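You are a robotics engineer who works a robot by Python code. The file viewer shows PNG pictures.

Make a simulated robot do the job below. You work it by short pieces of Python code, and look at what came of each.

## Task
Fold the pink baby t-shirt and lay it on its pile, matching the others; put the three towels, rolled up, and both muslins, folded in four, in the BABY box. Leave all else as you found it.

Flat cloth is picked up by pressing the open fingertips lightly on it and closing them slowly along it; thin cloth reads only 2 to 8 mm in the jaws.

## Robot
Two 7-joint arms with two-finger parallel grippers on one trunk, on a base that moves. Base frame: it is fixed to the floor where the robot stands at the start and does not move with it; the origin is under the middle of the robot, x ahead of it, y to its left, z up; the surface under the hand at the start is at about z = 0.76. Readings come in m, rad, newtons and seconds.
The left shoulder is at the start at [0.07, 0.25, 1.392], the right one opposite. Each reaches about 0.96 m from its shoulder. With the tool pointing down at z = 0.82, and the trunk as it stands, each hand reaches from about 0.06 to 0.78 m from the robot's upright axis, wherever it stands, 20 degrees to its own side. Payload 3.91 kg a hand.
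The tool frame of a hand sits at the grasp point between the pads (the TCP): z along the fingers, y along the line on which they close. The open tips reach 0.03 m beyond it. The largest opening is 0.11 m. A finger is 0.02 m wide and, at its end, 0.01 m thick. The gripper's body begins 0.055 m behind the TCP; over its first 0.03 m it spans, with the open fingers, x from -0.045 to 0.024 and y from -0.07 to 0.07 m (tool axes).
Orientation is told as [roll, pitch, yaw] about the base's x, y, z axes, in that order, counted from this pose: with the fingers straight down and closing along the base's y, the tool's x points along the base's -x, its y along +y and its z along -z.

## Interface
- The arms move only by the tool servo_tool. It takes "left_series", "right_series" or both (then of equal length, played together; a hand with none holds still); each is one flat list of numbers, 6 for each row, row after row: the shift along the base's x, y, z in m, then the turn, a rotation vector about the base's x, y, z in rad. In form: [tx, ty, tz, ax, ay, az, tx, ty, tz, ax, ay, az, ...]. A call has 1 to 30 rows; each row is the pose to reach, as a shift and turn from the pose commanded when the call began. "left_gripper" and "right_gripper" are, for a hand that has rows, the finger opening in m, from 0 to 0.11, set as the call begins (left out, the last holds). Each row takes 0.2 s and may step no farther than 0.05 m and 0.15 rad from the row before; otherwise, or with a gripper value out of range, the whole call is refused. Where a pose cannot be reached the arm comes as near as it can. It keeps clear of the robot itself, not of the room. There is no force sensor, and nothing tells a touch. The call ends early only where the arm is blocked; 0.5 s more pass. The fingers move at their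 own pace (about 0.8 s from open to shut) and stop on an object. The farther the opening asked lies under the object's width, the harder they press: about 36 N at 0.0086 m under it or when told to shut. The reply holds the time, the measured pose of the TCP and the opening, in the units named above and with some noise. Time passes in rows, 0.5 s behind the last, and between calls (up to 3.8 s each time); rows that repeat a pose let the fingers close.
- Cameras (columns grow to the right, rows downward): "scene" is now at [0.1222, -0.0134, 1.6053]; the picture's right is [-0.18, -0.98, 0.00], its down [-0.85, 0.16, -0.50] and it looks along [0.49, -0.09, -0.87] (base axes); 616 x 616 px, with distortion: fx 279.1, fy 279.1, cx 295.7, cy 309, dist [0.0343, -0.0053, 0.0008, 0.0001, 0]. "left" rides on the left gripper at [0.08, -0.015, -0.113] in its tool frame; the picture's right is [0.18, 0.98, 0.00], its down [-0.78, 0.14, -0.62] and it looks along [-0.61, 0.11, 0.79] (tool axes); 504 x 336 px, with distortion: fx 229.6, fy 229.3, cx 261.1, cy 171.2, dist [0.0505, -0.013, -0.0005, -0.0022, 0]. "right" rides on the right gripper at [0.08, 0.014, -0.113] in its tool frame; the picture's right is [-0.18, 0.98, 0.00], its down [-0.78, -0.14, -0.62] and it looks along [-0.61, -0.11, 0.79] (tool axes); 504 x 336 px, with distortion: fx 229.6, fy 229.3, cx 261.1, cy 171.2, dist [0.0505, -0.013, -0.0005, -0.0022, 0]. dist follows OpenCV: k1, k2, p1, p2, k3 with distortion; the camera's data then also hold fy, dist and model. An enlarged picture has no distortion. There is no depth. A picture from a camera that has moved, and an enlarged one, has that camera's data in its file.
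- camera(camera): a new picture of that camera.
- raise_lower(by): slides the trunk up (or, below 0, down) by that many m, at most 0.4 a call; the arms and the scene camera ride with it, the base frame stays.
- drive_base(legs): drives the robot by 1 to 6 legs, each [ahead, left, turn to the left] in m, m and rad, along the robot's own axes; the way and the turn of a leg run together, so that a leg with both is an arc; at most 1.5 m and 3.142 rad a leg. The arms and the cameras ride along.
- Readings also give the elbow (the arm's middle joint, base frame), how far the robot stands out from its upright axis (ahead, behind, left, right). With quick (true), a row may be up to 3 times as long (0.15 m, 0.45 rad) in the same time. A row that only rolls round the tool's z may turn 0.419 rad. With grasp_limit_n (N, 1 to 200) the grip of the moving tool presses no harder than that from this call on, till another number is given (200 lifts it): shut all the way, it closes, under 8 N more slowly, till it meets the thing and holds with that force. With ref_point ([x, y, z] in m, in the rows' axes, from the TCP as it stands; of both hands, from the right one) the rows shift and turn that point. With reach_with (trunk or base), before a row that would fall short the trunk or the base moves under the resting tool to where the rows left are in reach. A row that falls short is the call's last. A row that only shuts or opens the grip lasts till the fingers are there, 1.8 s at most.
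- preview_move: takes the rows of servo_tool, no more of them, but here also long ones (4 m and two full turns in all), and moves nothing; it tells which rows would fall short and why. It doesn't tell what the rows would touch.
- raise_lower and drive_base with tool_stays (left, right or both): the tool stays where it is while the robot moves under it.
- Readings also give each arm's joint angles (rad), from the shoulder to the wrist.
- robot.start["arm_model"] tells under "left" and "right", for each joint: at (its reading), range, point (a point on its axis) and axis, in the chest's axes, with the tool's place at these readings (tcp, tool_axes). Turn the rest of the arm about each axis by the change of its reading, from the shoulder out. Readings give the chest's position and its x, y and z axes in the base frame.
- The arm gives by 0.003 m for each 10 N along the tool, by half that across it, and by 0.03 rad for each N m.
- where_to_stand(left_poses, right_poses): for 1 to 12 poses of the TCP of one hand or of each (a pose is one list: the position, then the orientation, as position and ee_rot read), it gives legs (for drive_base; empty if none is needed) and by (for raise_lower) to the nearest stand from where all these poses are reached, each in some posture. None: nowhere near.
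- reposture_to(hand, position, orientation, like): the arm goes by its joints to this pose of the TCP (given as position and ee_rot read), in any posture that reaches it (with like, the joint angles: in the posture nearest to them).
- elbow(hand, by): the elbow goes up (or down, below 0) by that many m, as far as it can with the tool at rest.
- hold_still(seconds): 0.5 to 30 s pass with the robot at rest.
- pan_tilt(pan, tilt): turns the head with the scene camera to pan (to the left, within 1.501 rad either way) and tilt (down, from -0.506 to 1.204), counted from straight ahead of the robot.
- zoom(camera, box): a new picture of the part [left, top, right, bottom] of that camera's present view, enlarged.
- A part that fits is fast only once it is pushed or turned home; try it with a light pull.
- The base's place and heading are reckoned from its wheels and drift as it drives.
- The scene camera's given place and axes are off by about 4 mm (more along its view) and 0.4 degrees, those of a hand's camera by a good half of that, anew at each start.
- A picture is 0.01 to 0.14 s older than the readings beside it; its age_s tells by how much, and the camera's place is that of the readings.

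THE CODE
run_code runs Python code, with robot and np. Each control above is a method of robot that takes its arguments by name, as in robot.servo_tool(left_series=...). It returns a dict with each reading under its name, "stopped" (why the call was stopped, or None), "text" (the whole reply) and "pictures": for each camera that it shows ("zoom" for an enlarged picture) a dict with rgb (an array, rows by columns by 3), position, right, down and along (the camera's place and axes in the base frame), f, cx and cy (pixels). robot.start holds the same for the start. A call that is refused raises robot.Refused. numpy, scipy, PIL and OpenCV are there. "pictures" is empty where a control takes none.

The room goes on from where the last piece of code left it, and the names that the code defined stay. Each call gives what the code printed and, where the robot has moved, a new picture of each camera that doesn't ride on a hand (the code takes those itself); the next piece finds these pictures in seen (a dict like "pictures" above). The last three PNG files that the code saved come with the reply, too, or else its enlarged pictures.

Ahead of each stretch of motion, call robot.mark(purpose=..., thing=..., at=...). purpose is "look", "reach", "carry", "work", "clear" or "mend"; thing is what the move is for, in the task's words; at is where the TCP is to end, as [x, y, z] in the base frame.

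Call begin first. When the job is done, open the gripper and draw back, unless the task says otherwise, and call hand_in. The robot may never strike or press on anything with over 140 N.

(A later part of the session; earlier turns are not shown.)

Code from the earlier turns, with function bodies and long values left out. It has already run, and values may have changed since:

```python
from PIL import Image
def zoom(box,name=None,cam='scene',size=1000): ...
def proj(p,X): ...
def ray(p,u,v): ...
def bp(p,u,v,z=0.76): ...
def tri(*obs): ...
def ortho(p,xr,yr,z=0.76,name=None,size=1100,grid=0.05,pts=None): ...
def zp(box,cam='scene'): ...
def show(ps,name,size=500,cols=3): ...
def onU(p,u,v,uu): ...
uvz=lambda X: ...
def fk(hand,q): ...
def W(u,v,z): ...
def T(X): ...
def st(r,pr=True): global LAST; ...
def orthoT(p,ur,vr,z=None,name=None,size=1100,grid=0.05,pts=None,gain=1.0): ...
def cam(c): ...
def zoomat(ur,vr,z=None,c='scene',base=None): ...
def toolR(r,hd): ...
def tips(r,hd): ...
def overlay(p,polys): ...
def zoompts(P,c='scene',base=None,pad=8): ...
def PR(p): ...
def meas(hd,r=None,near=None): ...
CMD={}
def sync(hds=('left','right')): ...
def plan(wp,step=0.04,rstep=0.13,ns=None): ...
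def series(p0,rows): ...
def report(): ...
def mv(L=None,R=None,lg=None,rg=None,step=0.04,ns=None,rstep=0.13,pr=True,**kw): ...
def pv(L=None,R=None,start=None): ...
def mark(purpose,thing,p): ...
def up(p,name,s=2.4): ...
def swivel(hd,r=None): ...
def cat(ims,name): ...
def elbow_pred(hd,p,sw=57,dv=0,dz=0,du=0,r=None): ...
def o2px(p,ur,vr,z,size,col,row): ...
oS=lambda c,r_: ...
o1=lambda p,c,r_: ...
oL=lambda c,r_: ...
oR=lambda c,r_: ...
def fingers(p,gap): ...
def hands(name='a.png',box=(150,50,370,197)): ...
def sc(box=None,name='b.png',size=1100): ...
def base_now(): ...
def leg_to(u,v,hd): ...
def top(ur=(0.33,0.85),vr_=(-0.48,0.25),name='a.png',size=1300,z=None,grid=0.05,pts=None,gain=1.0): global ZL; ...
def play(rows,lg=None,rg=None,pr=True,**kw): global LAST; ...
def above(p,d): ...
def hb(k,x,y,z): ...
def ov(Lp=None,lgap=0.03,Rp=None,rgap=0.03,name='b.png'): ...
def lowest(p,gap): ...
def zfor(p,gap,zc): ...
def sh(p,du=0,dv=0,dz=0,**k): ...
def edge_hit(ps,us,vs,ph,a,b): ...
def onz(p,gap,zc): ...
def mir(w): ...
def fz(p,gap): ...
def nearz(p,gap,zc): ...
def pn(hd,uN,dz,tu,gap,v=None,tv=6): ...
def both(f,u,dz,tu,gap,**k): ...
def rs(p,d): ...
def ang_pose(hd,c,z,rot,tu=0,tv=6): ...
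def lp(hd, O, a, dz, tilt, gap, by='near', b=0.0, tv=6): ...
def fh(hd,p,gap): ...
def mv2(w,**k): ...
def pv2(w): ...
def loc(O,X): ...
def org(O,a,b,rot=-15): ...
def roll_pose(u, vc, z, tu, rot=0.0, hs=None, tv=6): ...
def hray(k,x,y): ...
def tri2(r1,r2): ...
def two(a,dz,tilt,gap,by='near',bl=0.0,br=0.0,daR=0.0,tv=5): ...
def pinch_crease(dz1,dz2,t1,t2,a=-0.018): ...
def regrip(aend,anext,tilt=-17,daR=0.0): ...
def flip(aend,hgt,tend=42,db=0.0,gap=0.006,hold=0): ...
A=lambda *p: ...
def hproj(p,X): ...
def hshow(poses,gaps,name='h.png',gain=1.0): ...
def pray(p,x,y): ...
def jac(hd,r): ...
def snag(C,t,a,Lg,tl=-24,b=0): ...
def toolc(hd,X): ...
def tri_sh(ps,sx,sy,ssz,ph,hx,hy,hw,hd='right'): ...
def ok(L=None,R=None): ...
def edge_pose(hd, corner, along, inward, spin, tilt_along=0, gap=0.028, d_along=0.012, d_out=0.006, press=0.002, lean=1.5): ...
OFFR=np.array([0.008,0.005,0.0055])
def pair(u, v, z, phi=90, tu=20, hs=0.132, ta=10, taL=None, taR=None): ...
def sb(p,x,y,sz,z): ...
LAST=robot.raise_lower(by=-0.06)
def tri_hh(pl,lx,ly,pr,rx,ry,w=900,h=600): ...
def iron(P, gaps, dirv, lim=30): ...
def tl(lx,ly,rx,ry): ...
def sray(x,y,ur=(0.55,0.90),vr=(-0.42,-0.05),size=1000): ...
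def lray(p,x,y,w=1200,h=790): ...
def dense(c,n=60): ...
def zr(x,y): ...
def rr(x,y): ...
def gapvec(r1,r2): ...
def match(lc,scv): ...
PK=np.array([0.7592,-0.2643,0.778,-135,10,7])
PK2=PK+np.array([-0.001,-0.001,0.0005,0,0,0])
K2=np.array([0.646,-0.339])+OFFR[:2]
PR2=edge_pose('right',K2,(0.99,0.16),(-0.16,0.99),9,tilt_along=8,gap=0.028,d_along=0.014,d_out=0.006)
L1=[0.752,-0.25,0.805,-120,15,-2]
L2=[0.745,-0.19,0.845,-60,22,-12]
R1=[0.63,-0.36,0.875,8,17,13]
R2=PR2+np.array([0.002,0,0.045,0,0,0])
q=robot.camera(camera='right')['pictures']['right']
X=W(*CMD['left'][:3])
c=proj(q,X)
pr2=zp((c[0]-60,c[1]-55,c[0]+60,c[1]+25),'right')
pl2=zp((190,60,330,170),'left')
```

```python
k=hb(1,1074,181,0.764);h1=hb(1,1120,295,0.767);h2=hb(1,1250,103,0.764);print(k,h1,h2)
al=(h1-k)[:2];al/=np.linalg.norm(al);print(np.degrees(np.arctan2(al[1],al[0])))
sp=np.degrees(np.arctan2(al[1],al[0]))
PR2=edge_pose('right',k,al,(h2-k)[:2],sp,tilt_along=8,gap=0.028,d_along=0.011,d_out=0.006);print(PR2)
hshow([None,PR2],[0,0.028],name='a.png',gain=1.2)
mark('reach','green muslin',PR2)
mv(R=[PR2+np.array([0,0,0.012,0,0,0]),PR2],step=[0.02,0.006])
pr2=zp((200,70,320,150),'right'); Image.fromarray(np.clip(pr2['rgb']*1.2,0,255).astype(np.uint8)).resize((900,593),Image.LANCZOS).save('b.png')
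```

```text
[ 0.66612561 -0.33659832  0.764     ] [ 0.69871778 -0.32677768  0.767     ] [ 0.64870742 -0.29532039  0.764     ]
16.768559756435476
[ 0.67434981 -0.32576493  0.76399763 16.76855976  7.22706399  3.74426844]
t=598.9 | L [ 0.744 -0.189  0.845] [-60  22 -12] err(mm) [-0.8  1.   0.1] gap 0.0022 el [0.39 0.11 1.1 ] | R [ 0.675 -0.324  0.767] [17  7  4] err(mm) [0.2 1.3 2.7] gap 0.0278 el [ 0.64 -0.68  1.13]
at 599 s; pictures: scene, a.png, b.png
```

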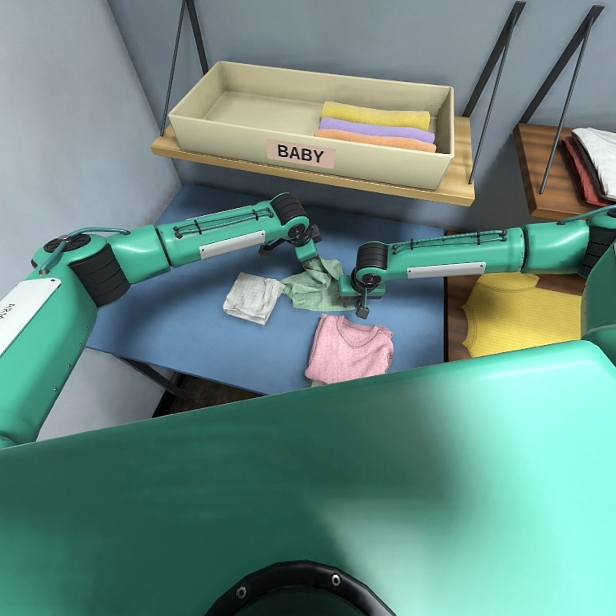

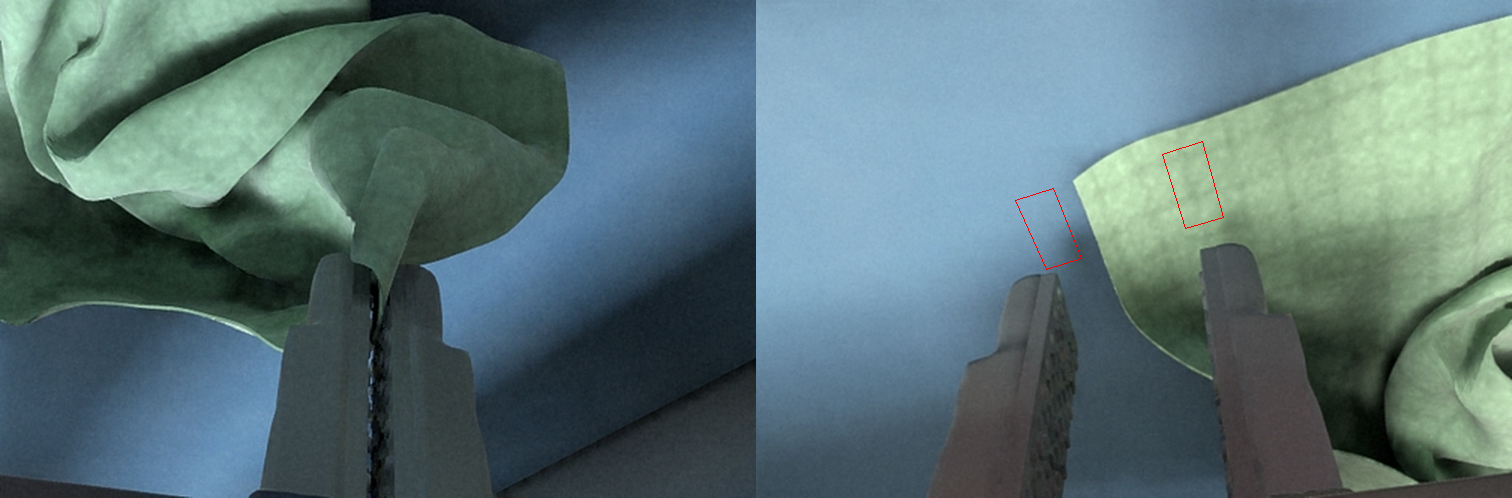

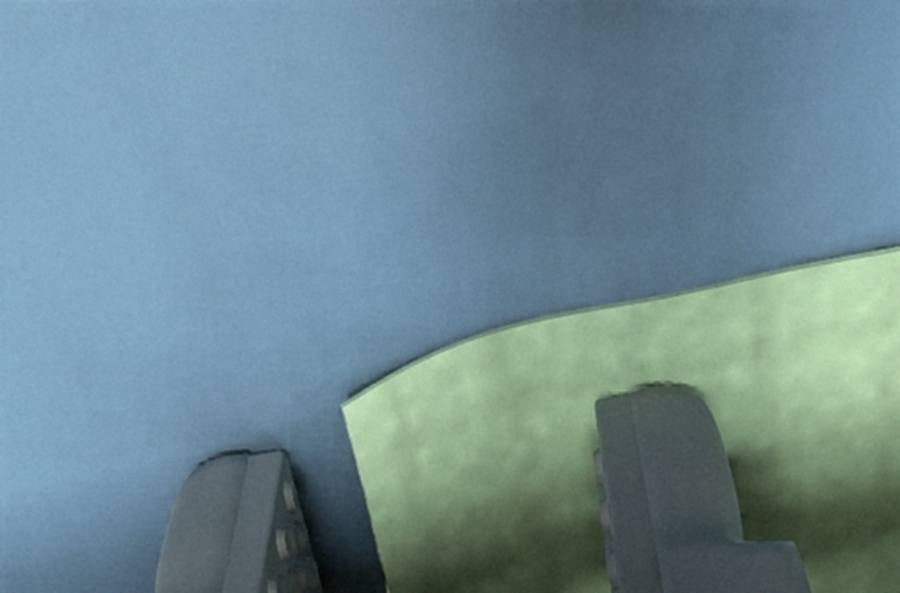

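```python
mv(R=[PR2],rg=0.0,ns=[5],grasp_limit_n=25)
g=LAST['right_finger_gap'];print(g)
if g>0.0008:
    Lw=[[0.742,-0.16,0.86,-45,24,-10],[0.715,-0.04,0.89,10,24,0]]
    Rw=[[0.68,-0.315,0.80,25,10,5],[0.673,-0.255,0.895,62,20,10]]
    print(ok(L=Lw,R=Rw))
    mark('work','green muslin',Rw[-1])
    mv(L=Lw,R=Rw)
    hp=hands('a.png',box=(110,20,410,217))
    z2=sc([215,215,365,345],'b.png',1100)
```

```text
t=601.0 | L [ 0.745 -0.189  0.845] [-60  22 -12] err(mm) [-0.4  1.  -0.3] gap 0.0022 el [0.39 0.11 1.1 ] | R [ 0.675 -0.324  0.767] [17  7  4] err(mm) [0.6 2.1 3. ] gap 0.0019 el [ 0.64 -0.68  1.13] 
0.0019
OK
t=603.5 | L [ 0.713 -0.048  0.89 ] [ 9 23 -2] err(mm) [-1.9 -8.3  0.3] gap 0.0026 el [0.33 0.19 1.09] | R [ 0.675 -0.248  0.896] [62 20 11] err(mm) [1.7 7.4 1. ] gap 0.0019 el [ 0.66 -0.64  1.2 ]
at 604 s; pictures: scene, a.png, b.png
```

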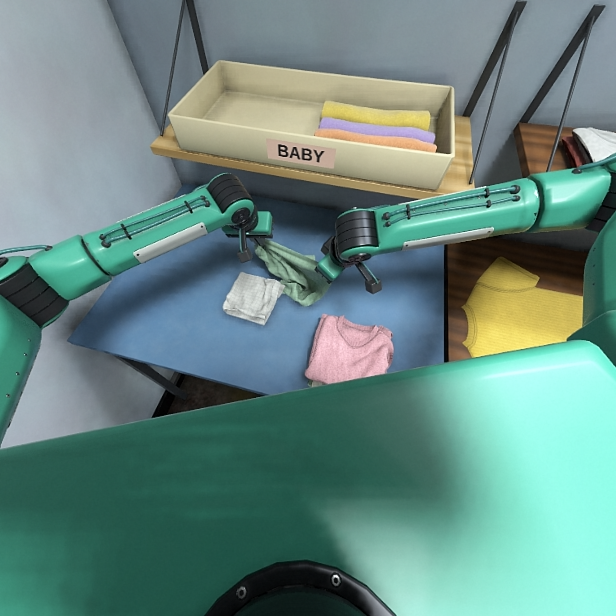

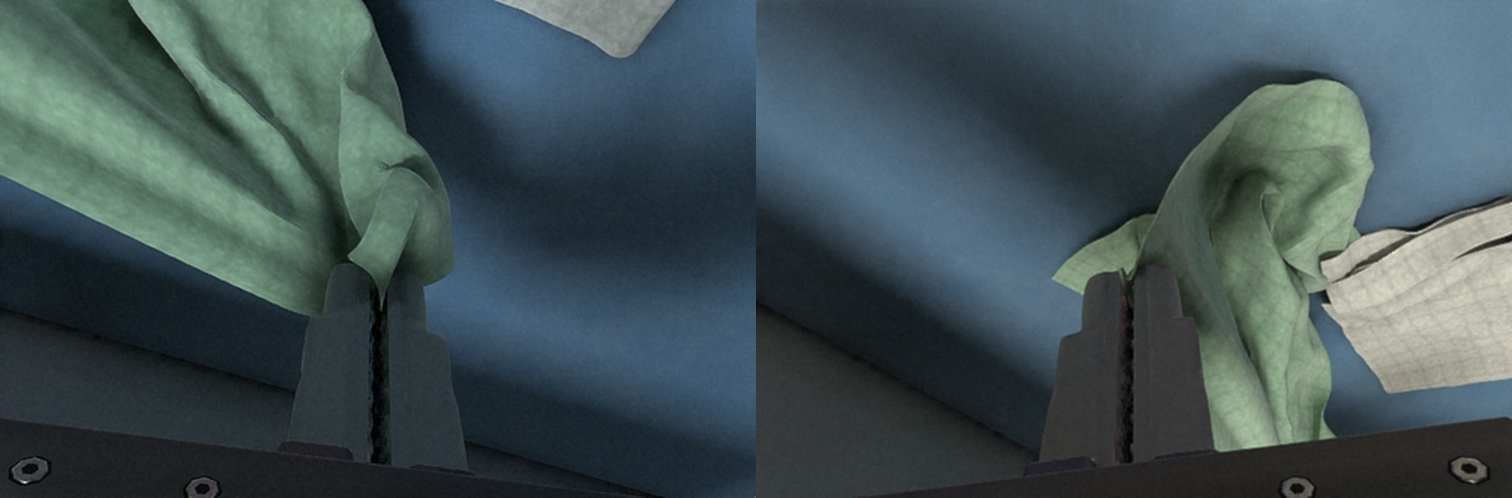

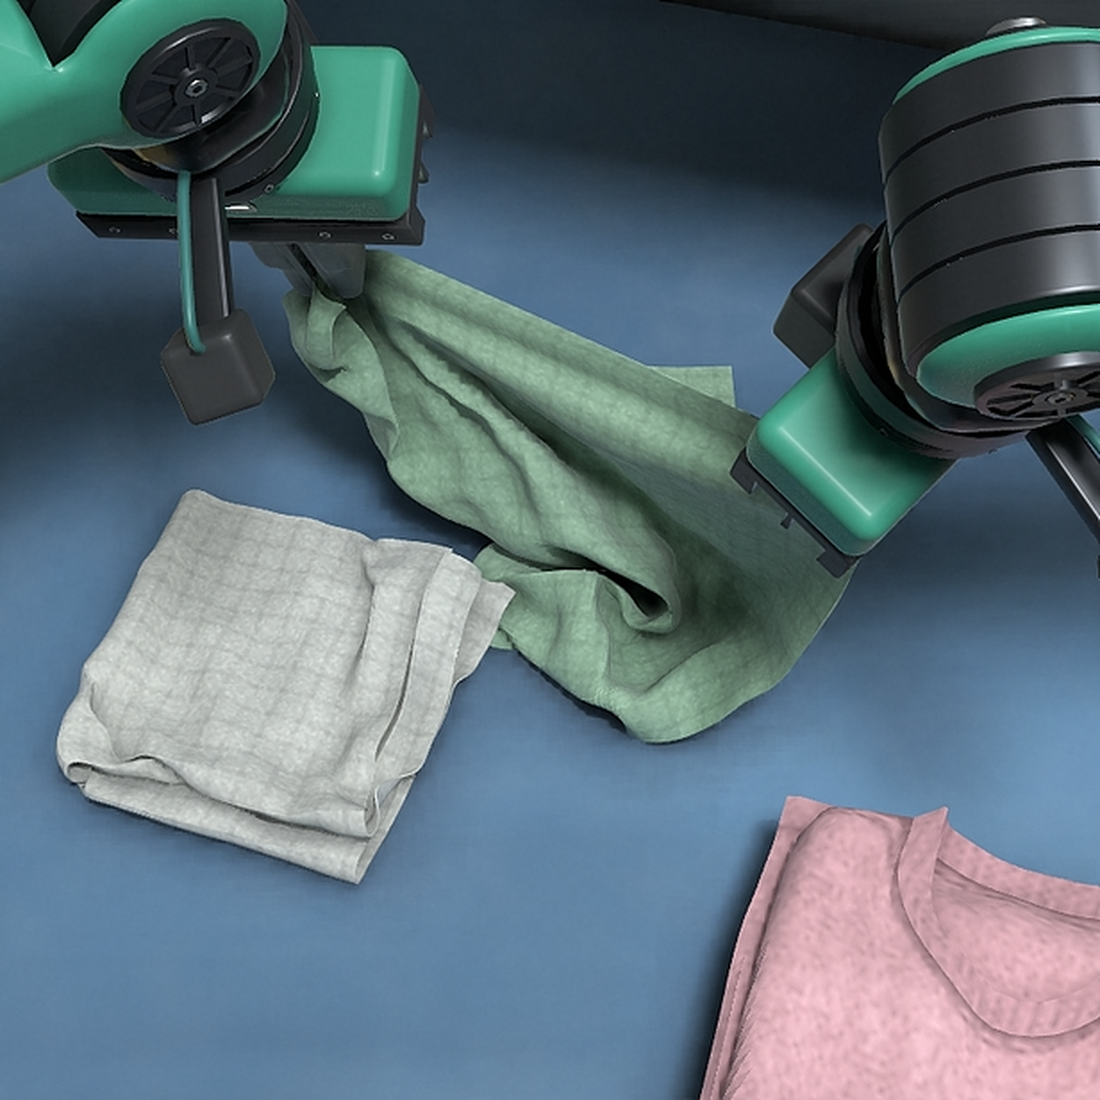

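```python
mark('mend','green muslin',CMD['left'])
mv(L=[CMD['left']],ns=[2],grasp_limit_n=4)
pl2=zp((190,60,330,170),'left'); Image.fromarray(np.clip(pl2['rgb']*1.6,0,255).astype(np.uint8)).resize((1000,658),Image.LANCZOS).save('a.png')
z2=sc([235,225,305,285],'b.png',1000)
```

```text
t=604.4 | L [ 0.714 -0.043  0.89 ] [10 24 -1] err(mm) [-0.9 -3.  -0.3] gap 0.0044 el [0.33 0.19 1.09] | R [ 0.674 -0.251  0.895] [62 20 10] err(mm) [ 1.   3.6 -0.3] gap 0.0019 el [ 0.66 -0.64  1.2 ]
at 604 s; pictures: scene, a.png, b.png
```

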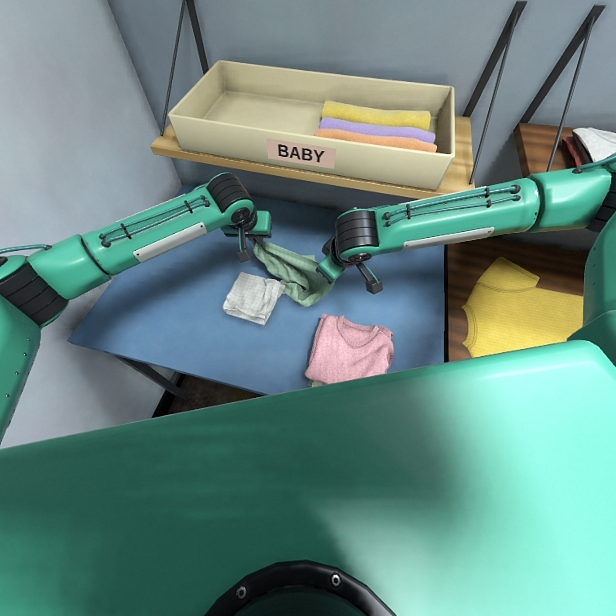

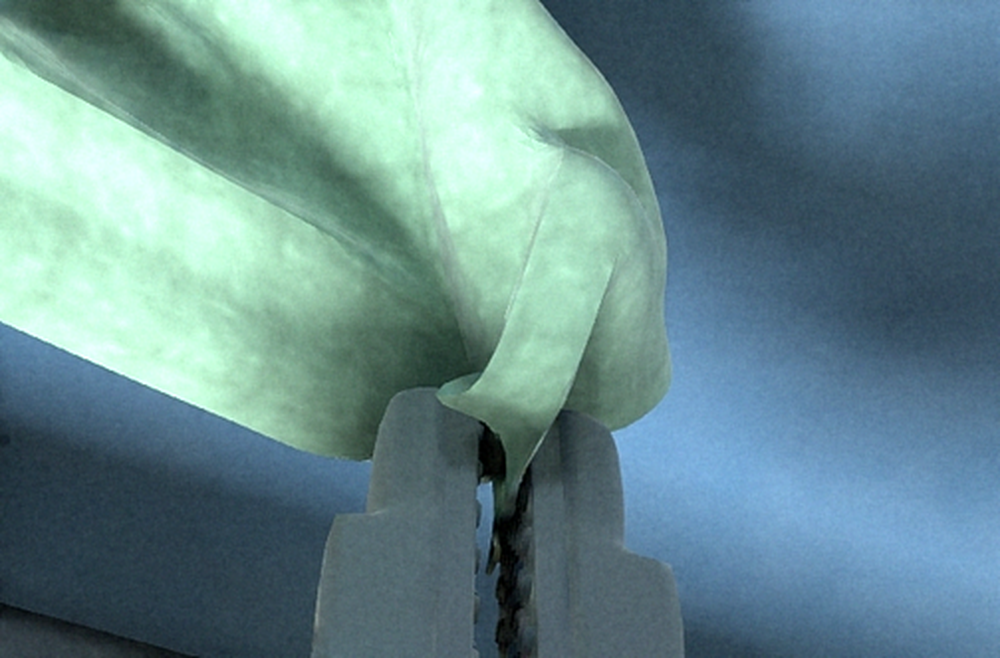

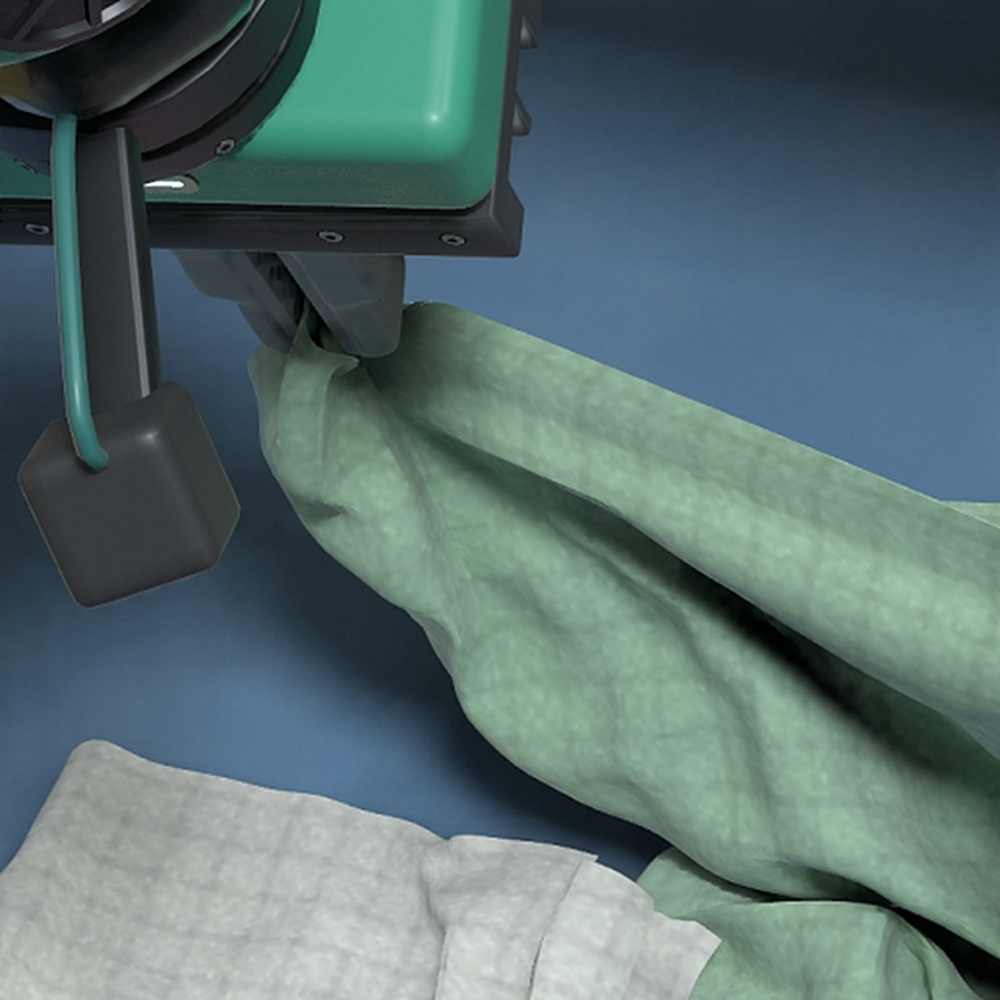

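```python
mv(L=[sh(CMD['left'],0.002,0.010,0)],ns=[3],grasp_limit_n=4)
pl2=zp((190,60,330,170),'left'); Image.fromarray(np.clip(pl2['rgb']*1.6,0,255).astype(np.uint8)).resize((1000,658),Image.LANCZOS).save('a.png')
z2=sc([235,225,305,285],'b.png',1000)
```

```text
t=605.4 | L [ 0.716 -0.031  0.89 ] [10 24 -1] err(mm) [-0.7 -1.5 -0.1] gap 0.0052 el [0.33 0.19 1.09] | R [ 0.674 -0.252  0.895] [62 20 10] err(mm) [ 0.9  3.2 -0.5] gap 0.0019 el [ 0.66 -0.64  1.2 ]
at 605 s; pictures: scene, a.png, b.png
```

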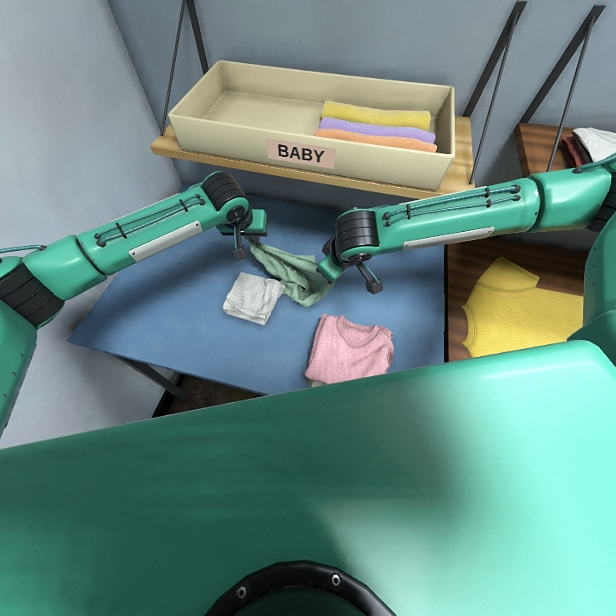

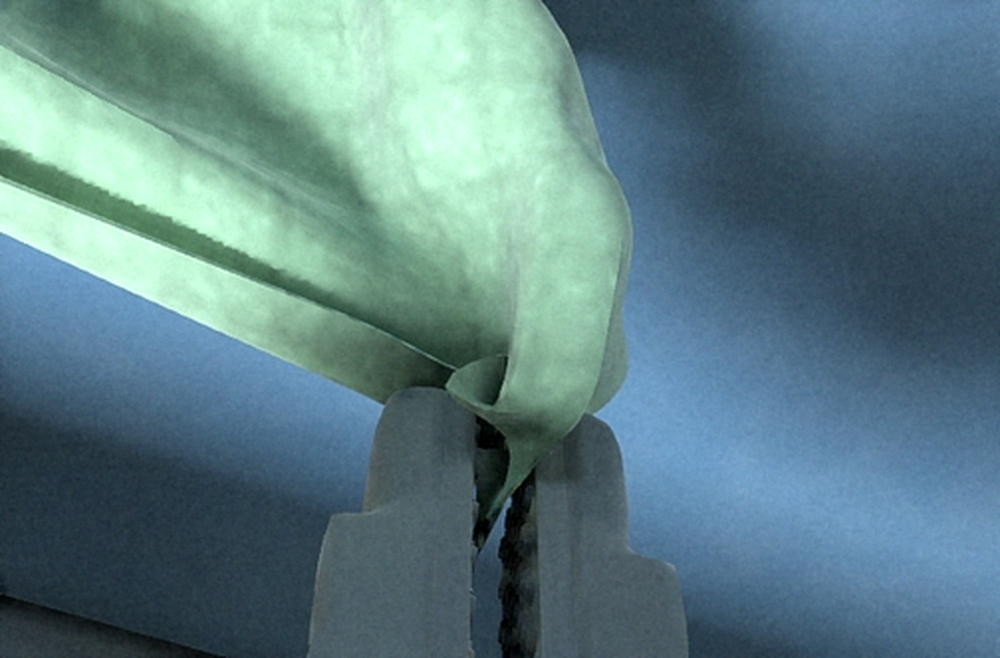

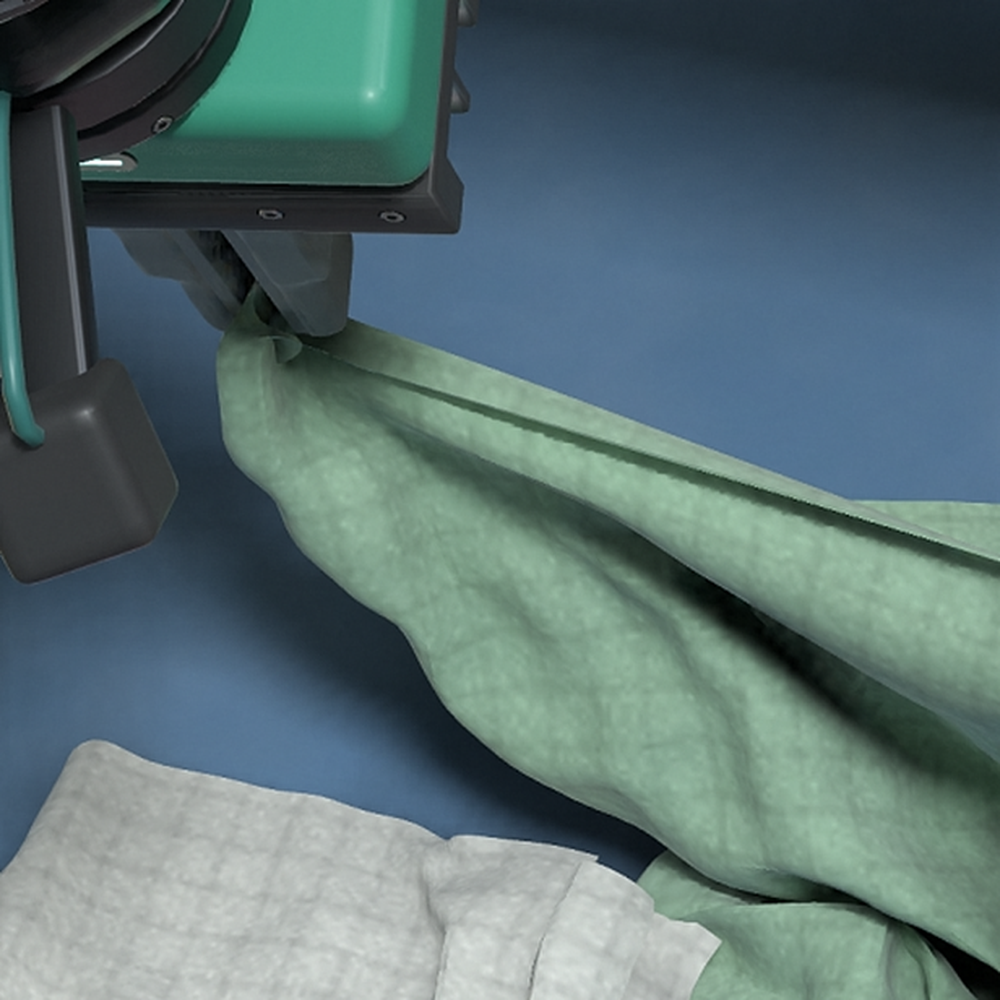

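```python
mv(L=[sh(CMD['left'],0.002,0.012,0.002)],ns=[3],grasp_limit_n=9)
pl2=zp((190,60,330,170),'left'); Image.fromarray(np.clip(pl2['rgb']*1.6,0,255).astype(np.uint8)).resize((1000,658),Image.LANCZOS).save('a.png')
z2=sc([235,225,305,285],'b.png',1000)
```

```text
t=606.4 | L [ 0.717 -0.024  0.892] [10 24 -1] err(mm) [-1.5 -6.5 -0.2] gap 0.0048 el [0.32 0.2  1.09] | R [ 0.674 -0.249  0.896] [62 20 11] err(mm) [1.3 5.9 0.5] gap 0.0019 el [ 0.66 -0.64  1.2 ]
at 606 s; pictures: scene, a.png, b.png
```

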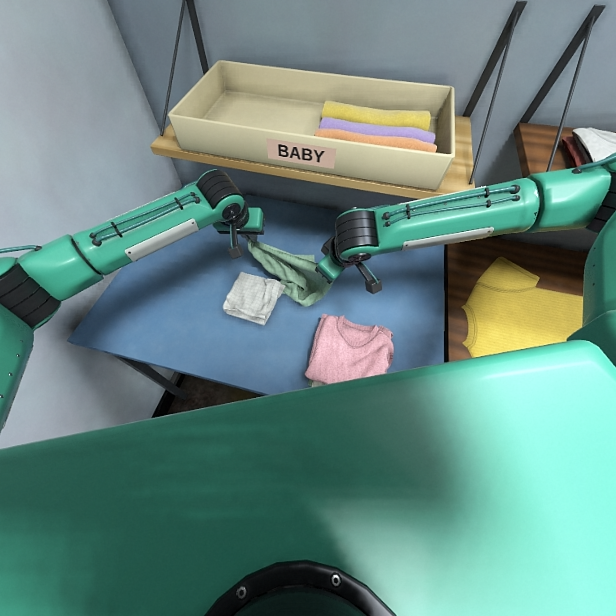

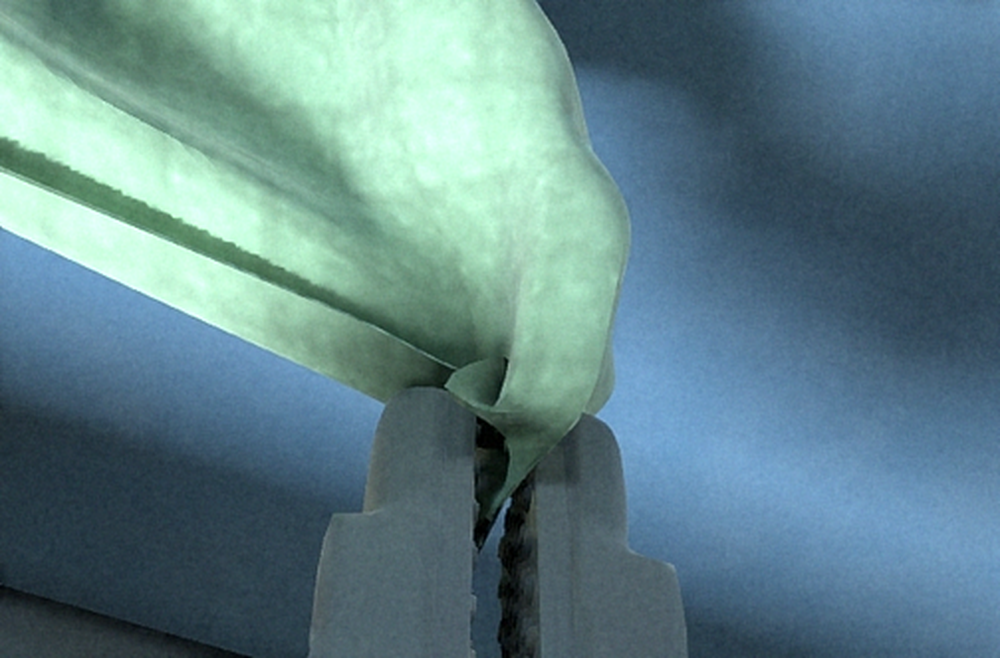

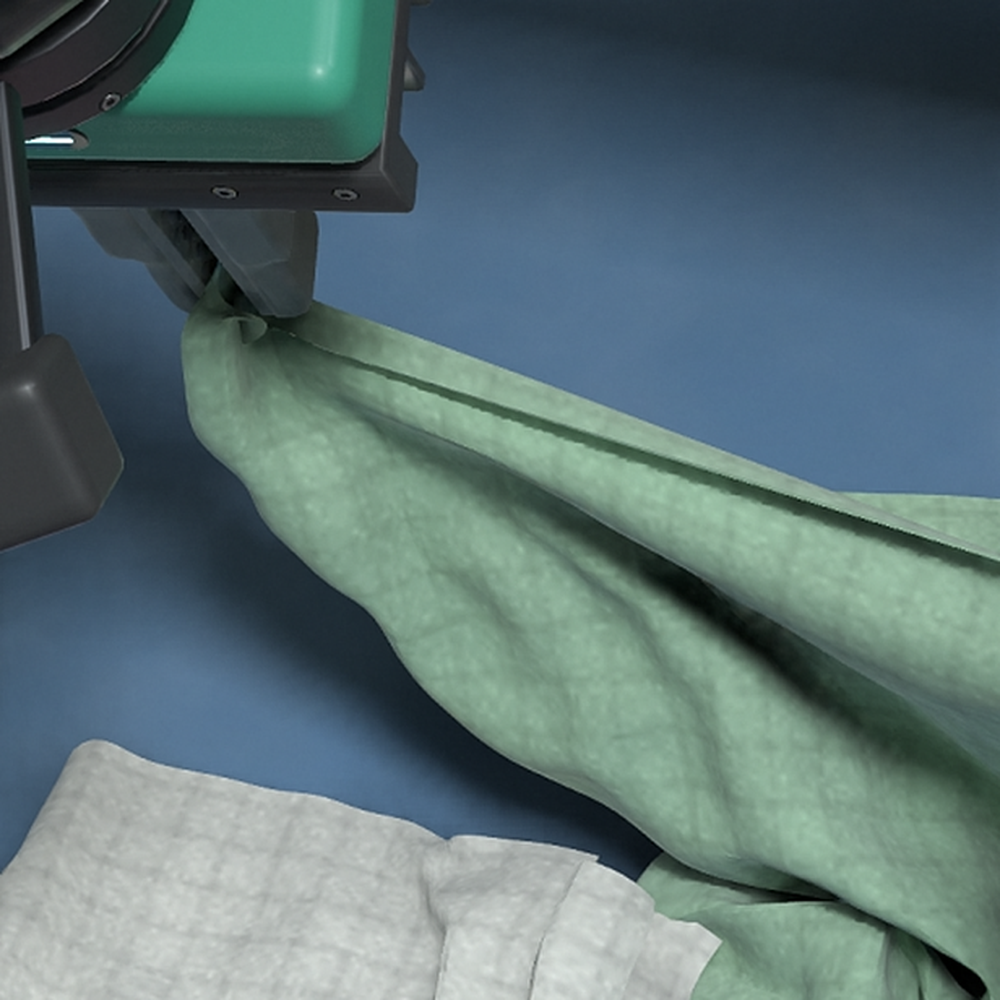

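```python
P=np.array([0.716,-0.026,0.885,72,24,0]);print(ok(L=[[0.717,-0.024,0.89,40,24,0],P]))
mv(L=[P],grasp_limit_n=3)
pl2=zp((190,60,330,170),'left'); Image.fromarray(np.clip(pl2['rgb']*1.4,0,255).astype(np.uint8)).resize((1000,658),Image.LANCZOS).save('a.png')
z2=sc([235,225,305,285],'b.png',1000)
```

```text
OK
t=609.2 | L [ 0.717 -0.025  0.885] [72 24  0] err(mm) [ 0.7  0.6 -0.4] gap 0.0000 el [0.31 0.17 1.04] | R [ 0.674 -0.254  0.894] [62 20 10] err(mm) [ 0.7  0.5 -1.1] gap 0.0019 el [ 0.66 -0.64  1.2 ]
at 609 s; pictures: scene, a.png, b.png
```

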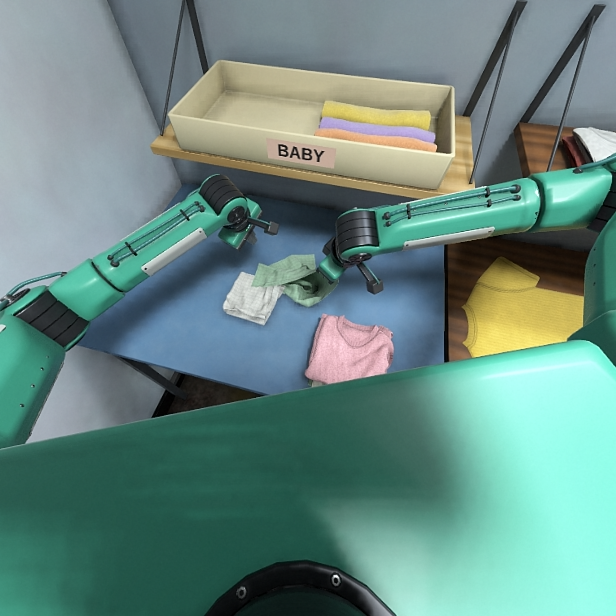

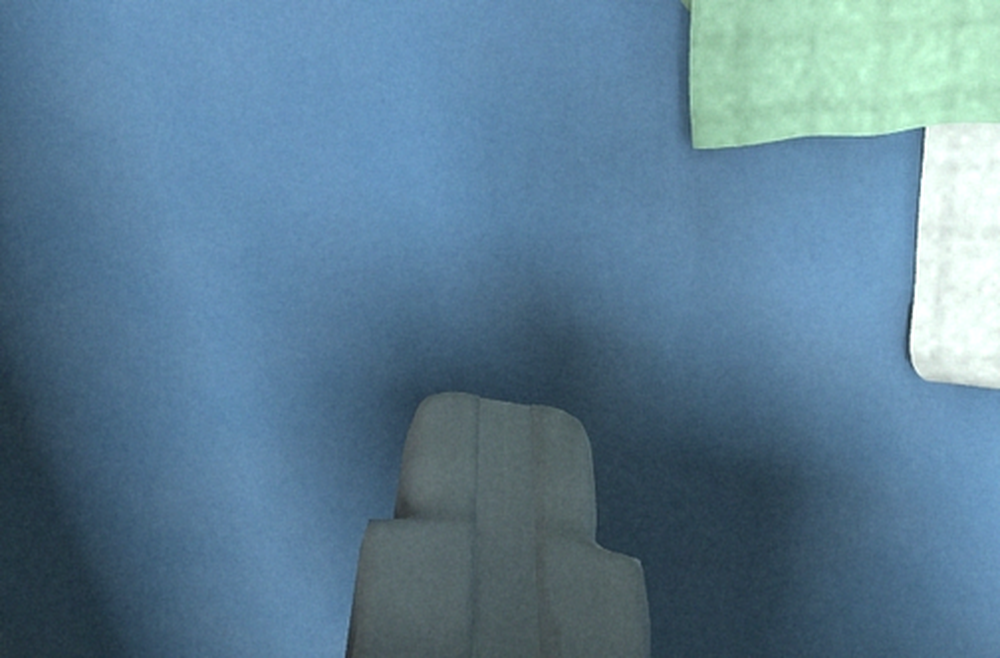

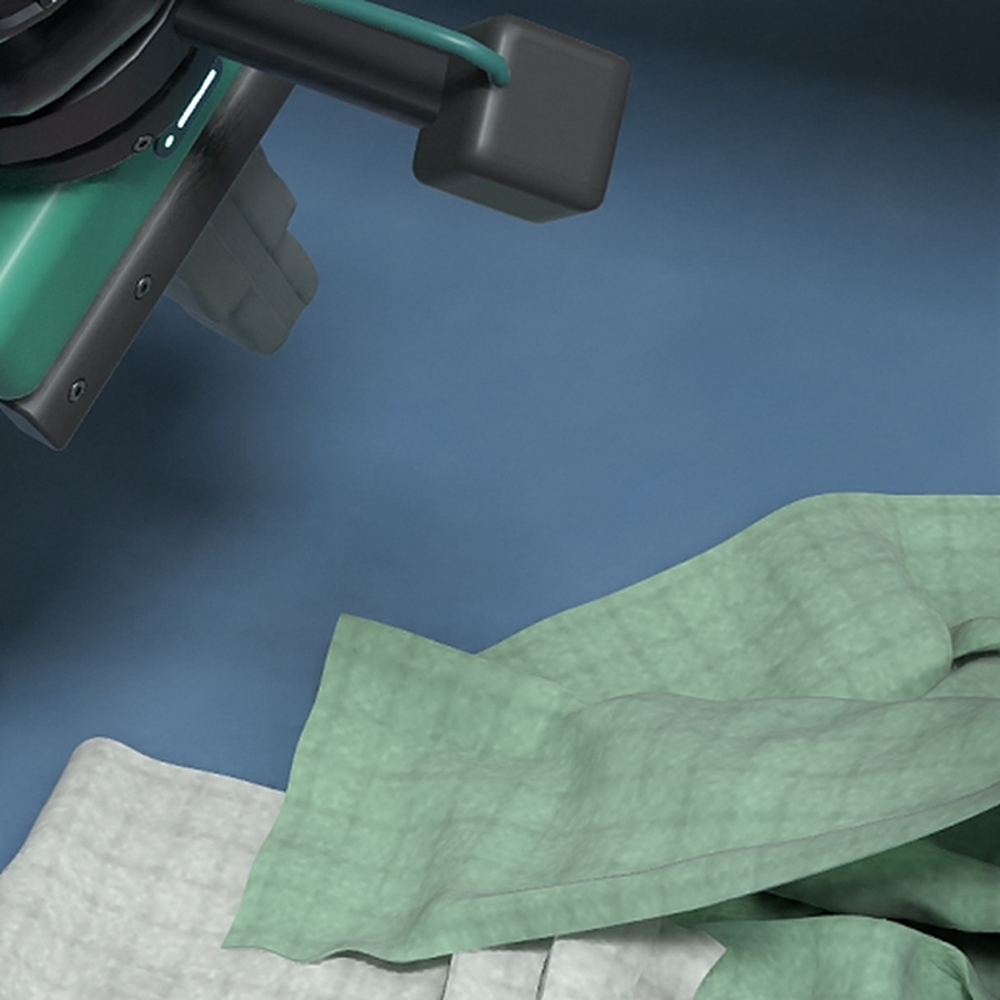

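```python
ps=top((0.52,0.85),(-0.32,0.06),name='a.png',size=1300)
q=zp((130,0,380,130),'left');Image.fromarray(np.clip(q['rgb']*1.2,0,255).astype(np.uint8)).resize((1200,790),Image.LANCZOS).save('b.png')
q2=robot.camera(camera='right')['pictures']['right'];Image.fromarray(q2['rgb']).resize((1260,840),Image.LANCZOS).save('c.png')
```

```text
at 609 s; pictures: a.png, b.png, c.png
```

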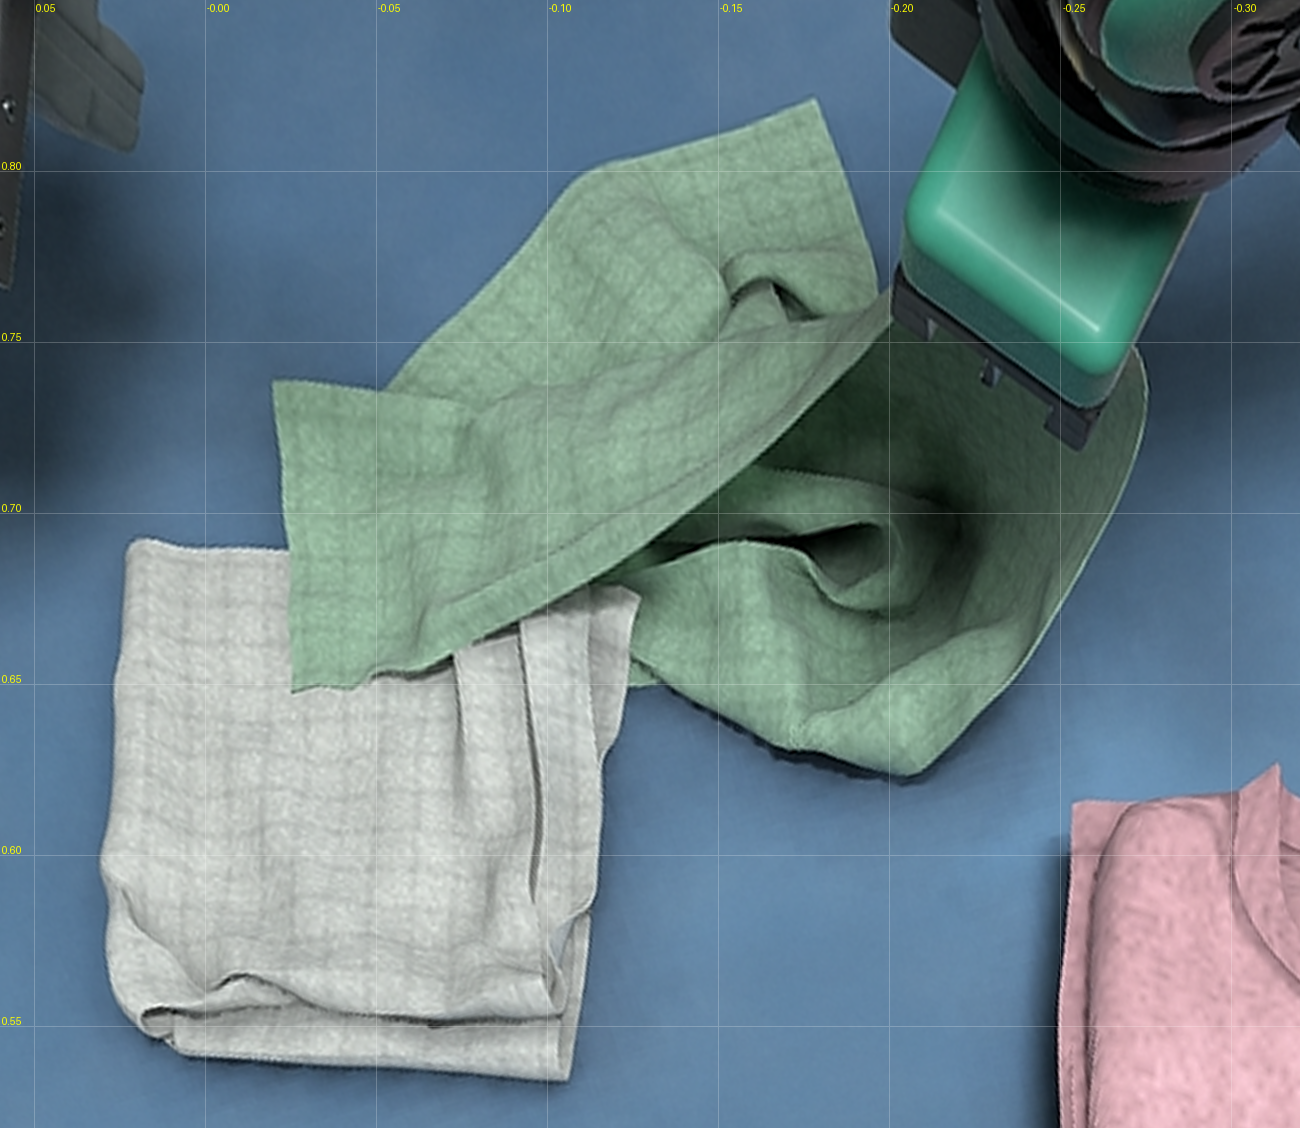

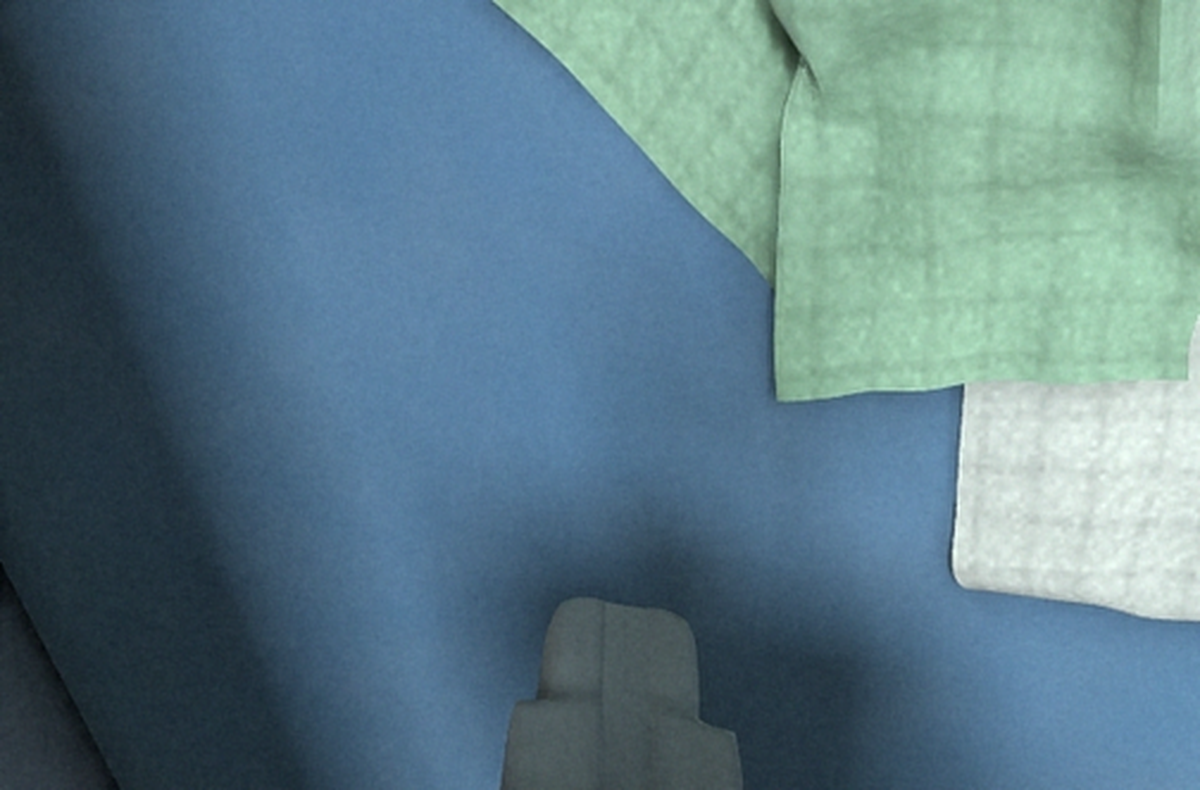

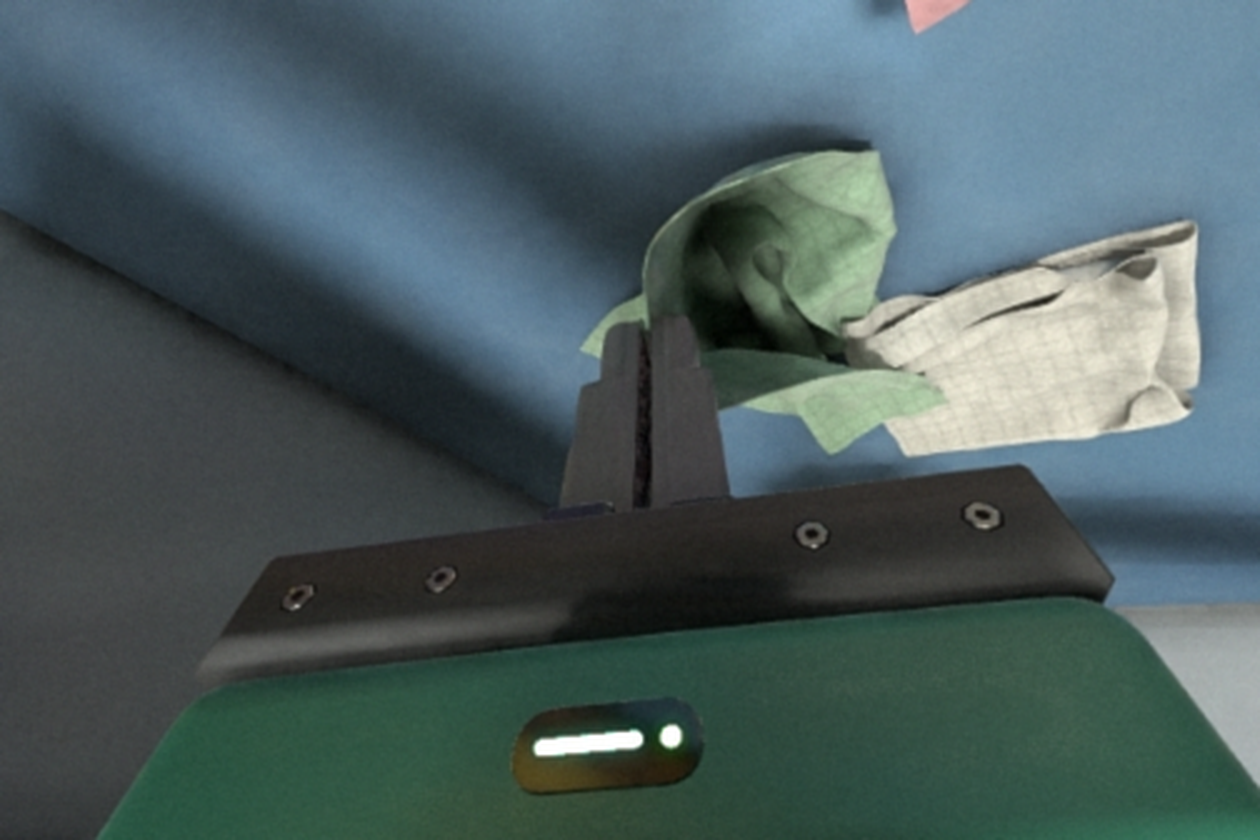

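```python
D0=np.array(onz([0.716,-0.04,0,-90,15,0],0.0,0.7565));D1=np.array(onz([0.786,-0.005,0,-90,20,0],0.0,0.7565));print(D0,D1)
Lw=[[0.716,-0.035,0.83,-20,20,0],D0+np.array([0,0,0.022,0,0,0]),D0]
print(ok(L=Lw+[D1]))
mark('mend','green muslin',D1)
mv(L=Lw,step=[0.04,0.04,0.008],grasp_limit_n=25)
R1=[0.695,-0.205,0.89,70,22,10]
mv(L=[D1],R=[R1],ns=[6])
ps=top((0.55,0.88),(-0.28,0.10),name='a.png',size=1200)
hp=hands('b.png',box=(110,20,410,217))
```

```text
[ 7.16000000e-01 -4.00000000e-02  7.61020042e-01 -9.00000000e+01
  1.50000000e+01  0.00000000e+00] [ 7.86000000e-01 -5.00000000e-03  7.61799587e-01 -9.00000000e+01
  2.00000000e+01  0.00000000e+00]
OK
t=615.2 | L [ 0.716 -0.041  0.762] [-90  15   0] err(mm) [ 0.4 -0.7  1.1] gap 0.0000 el [0.37 0.15 1.1 ] | R [ 0.673 -0.255  0.894] [62 20 10] err(mm) [ 0.4  0.1 -0.8] gap 0.0019 el [ 0.66 -0.64  1.2 ] 
t=616.9 | L [ 0.786 -0.005  0.763] [-90  20   0] err(mm) [ 0.2 -0.2  1.1] gap 0.0000 el [0.38 0.12 1.09] | R [ 0.695 -0.205  0.889] [70 22 10] err(mm) [-0.5  0.2 -0.6] gap 0.0019 el [ 0.67 -0.59  1.2 ]
at 617 s; pictures: scene, a.png, b.png
```

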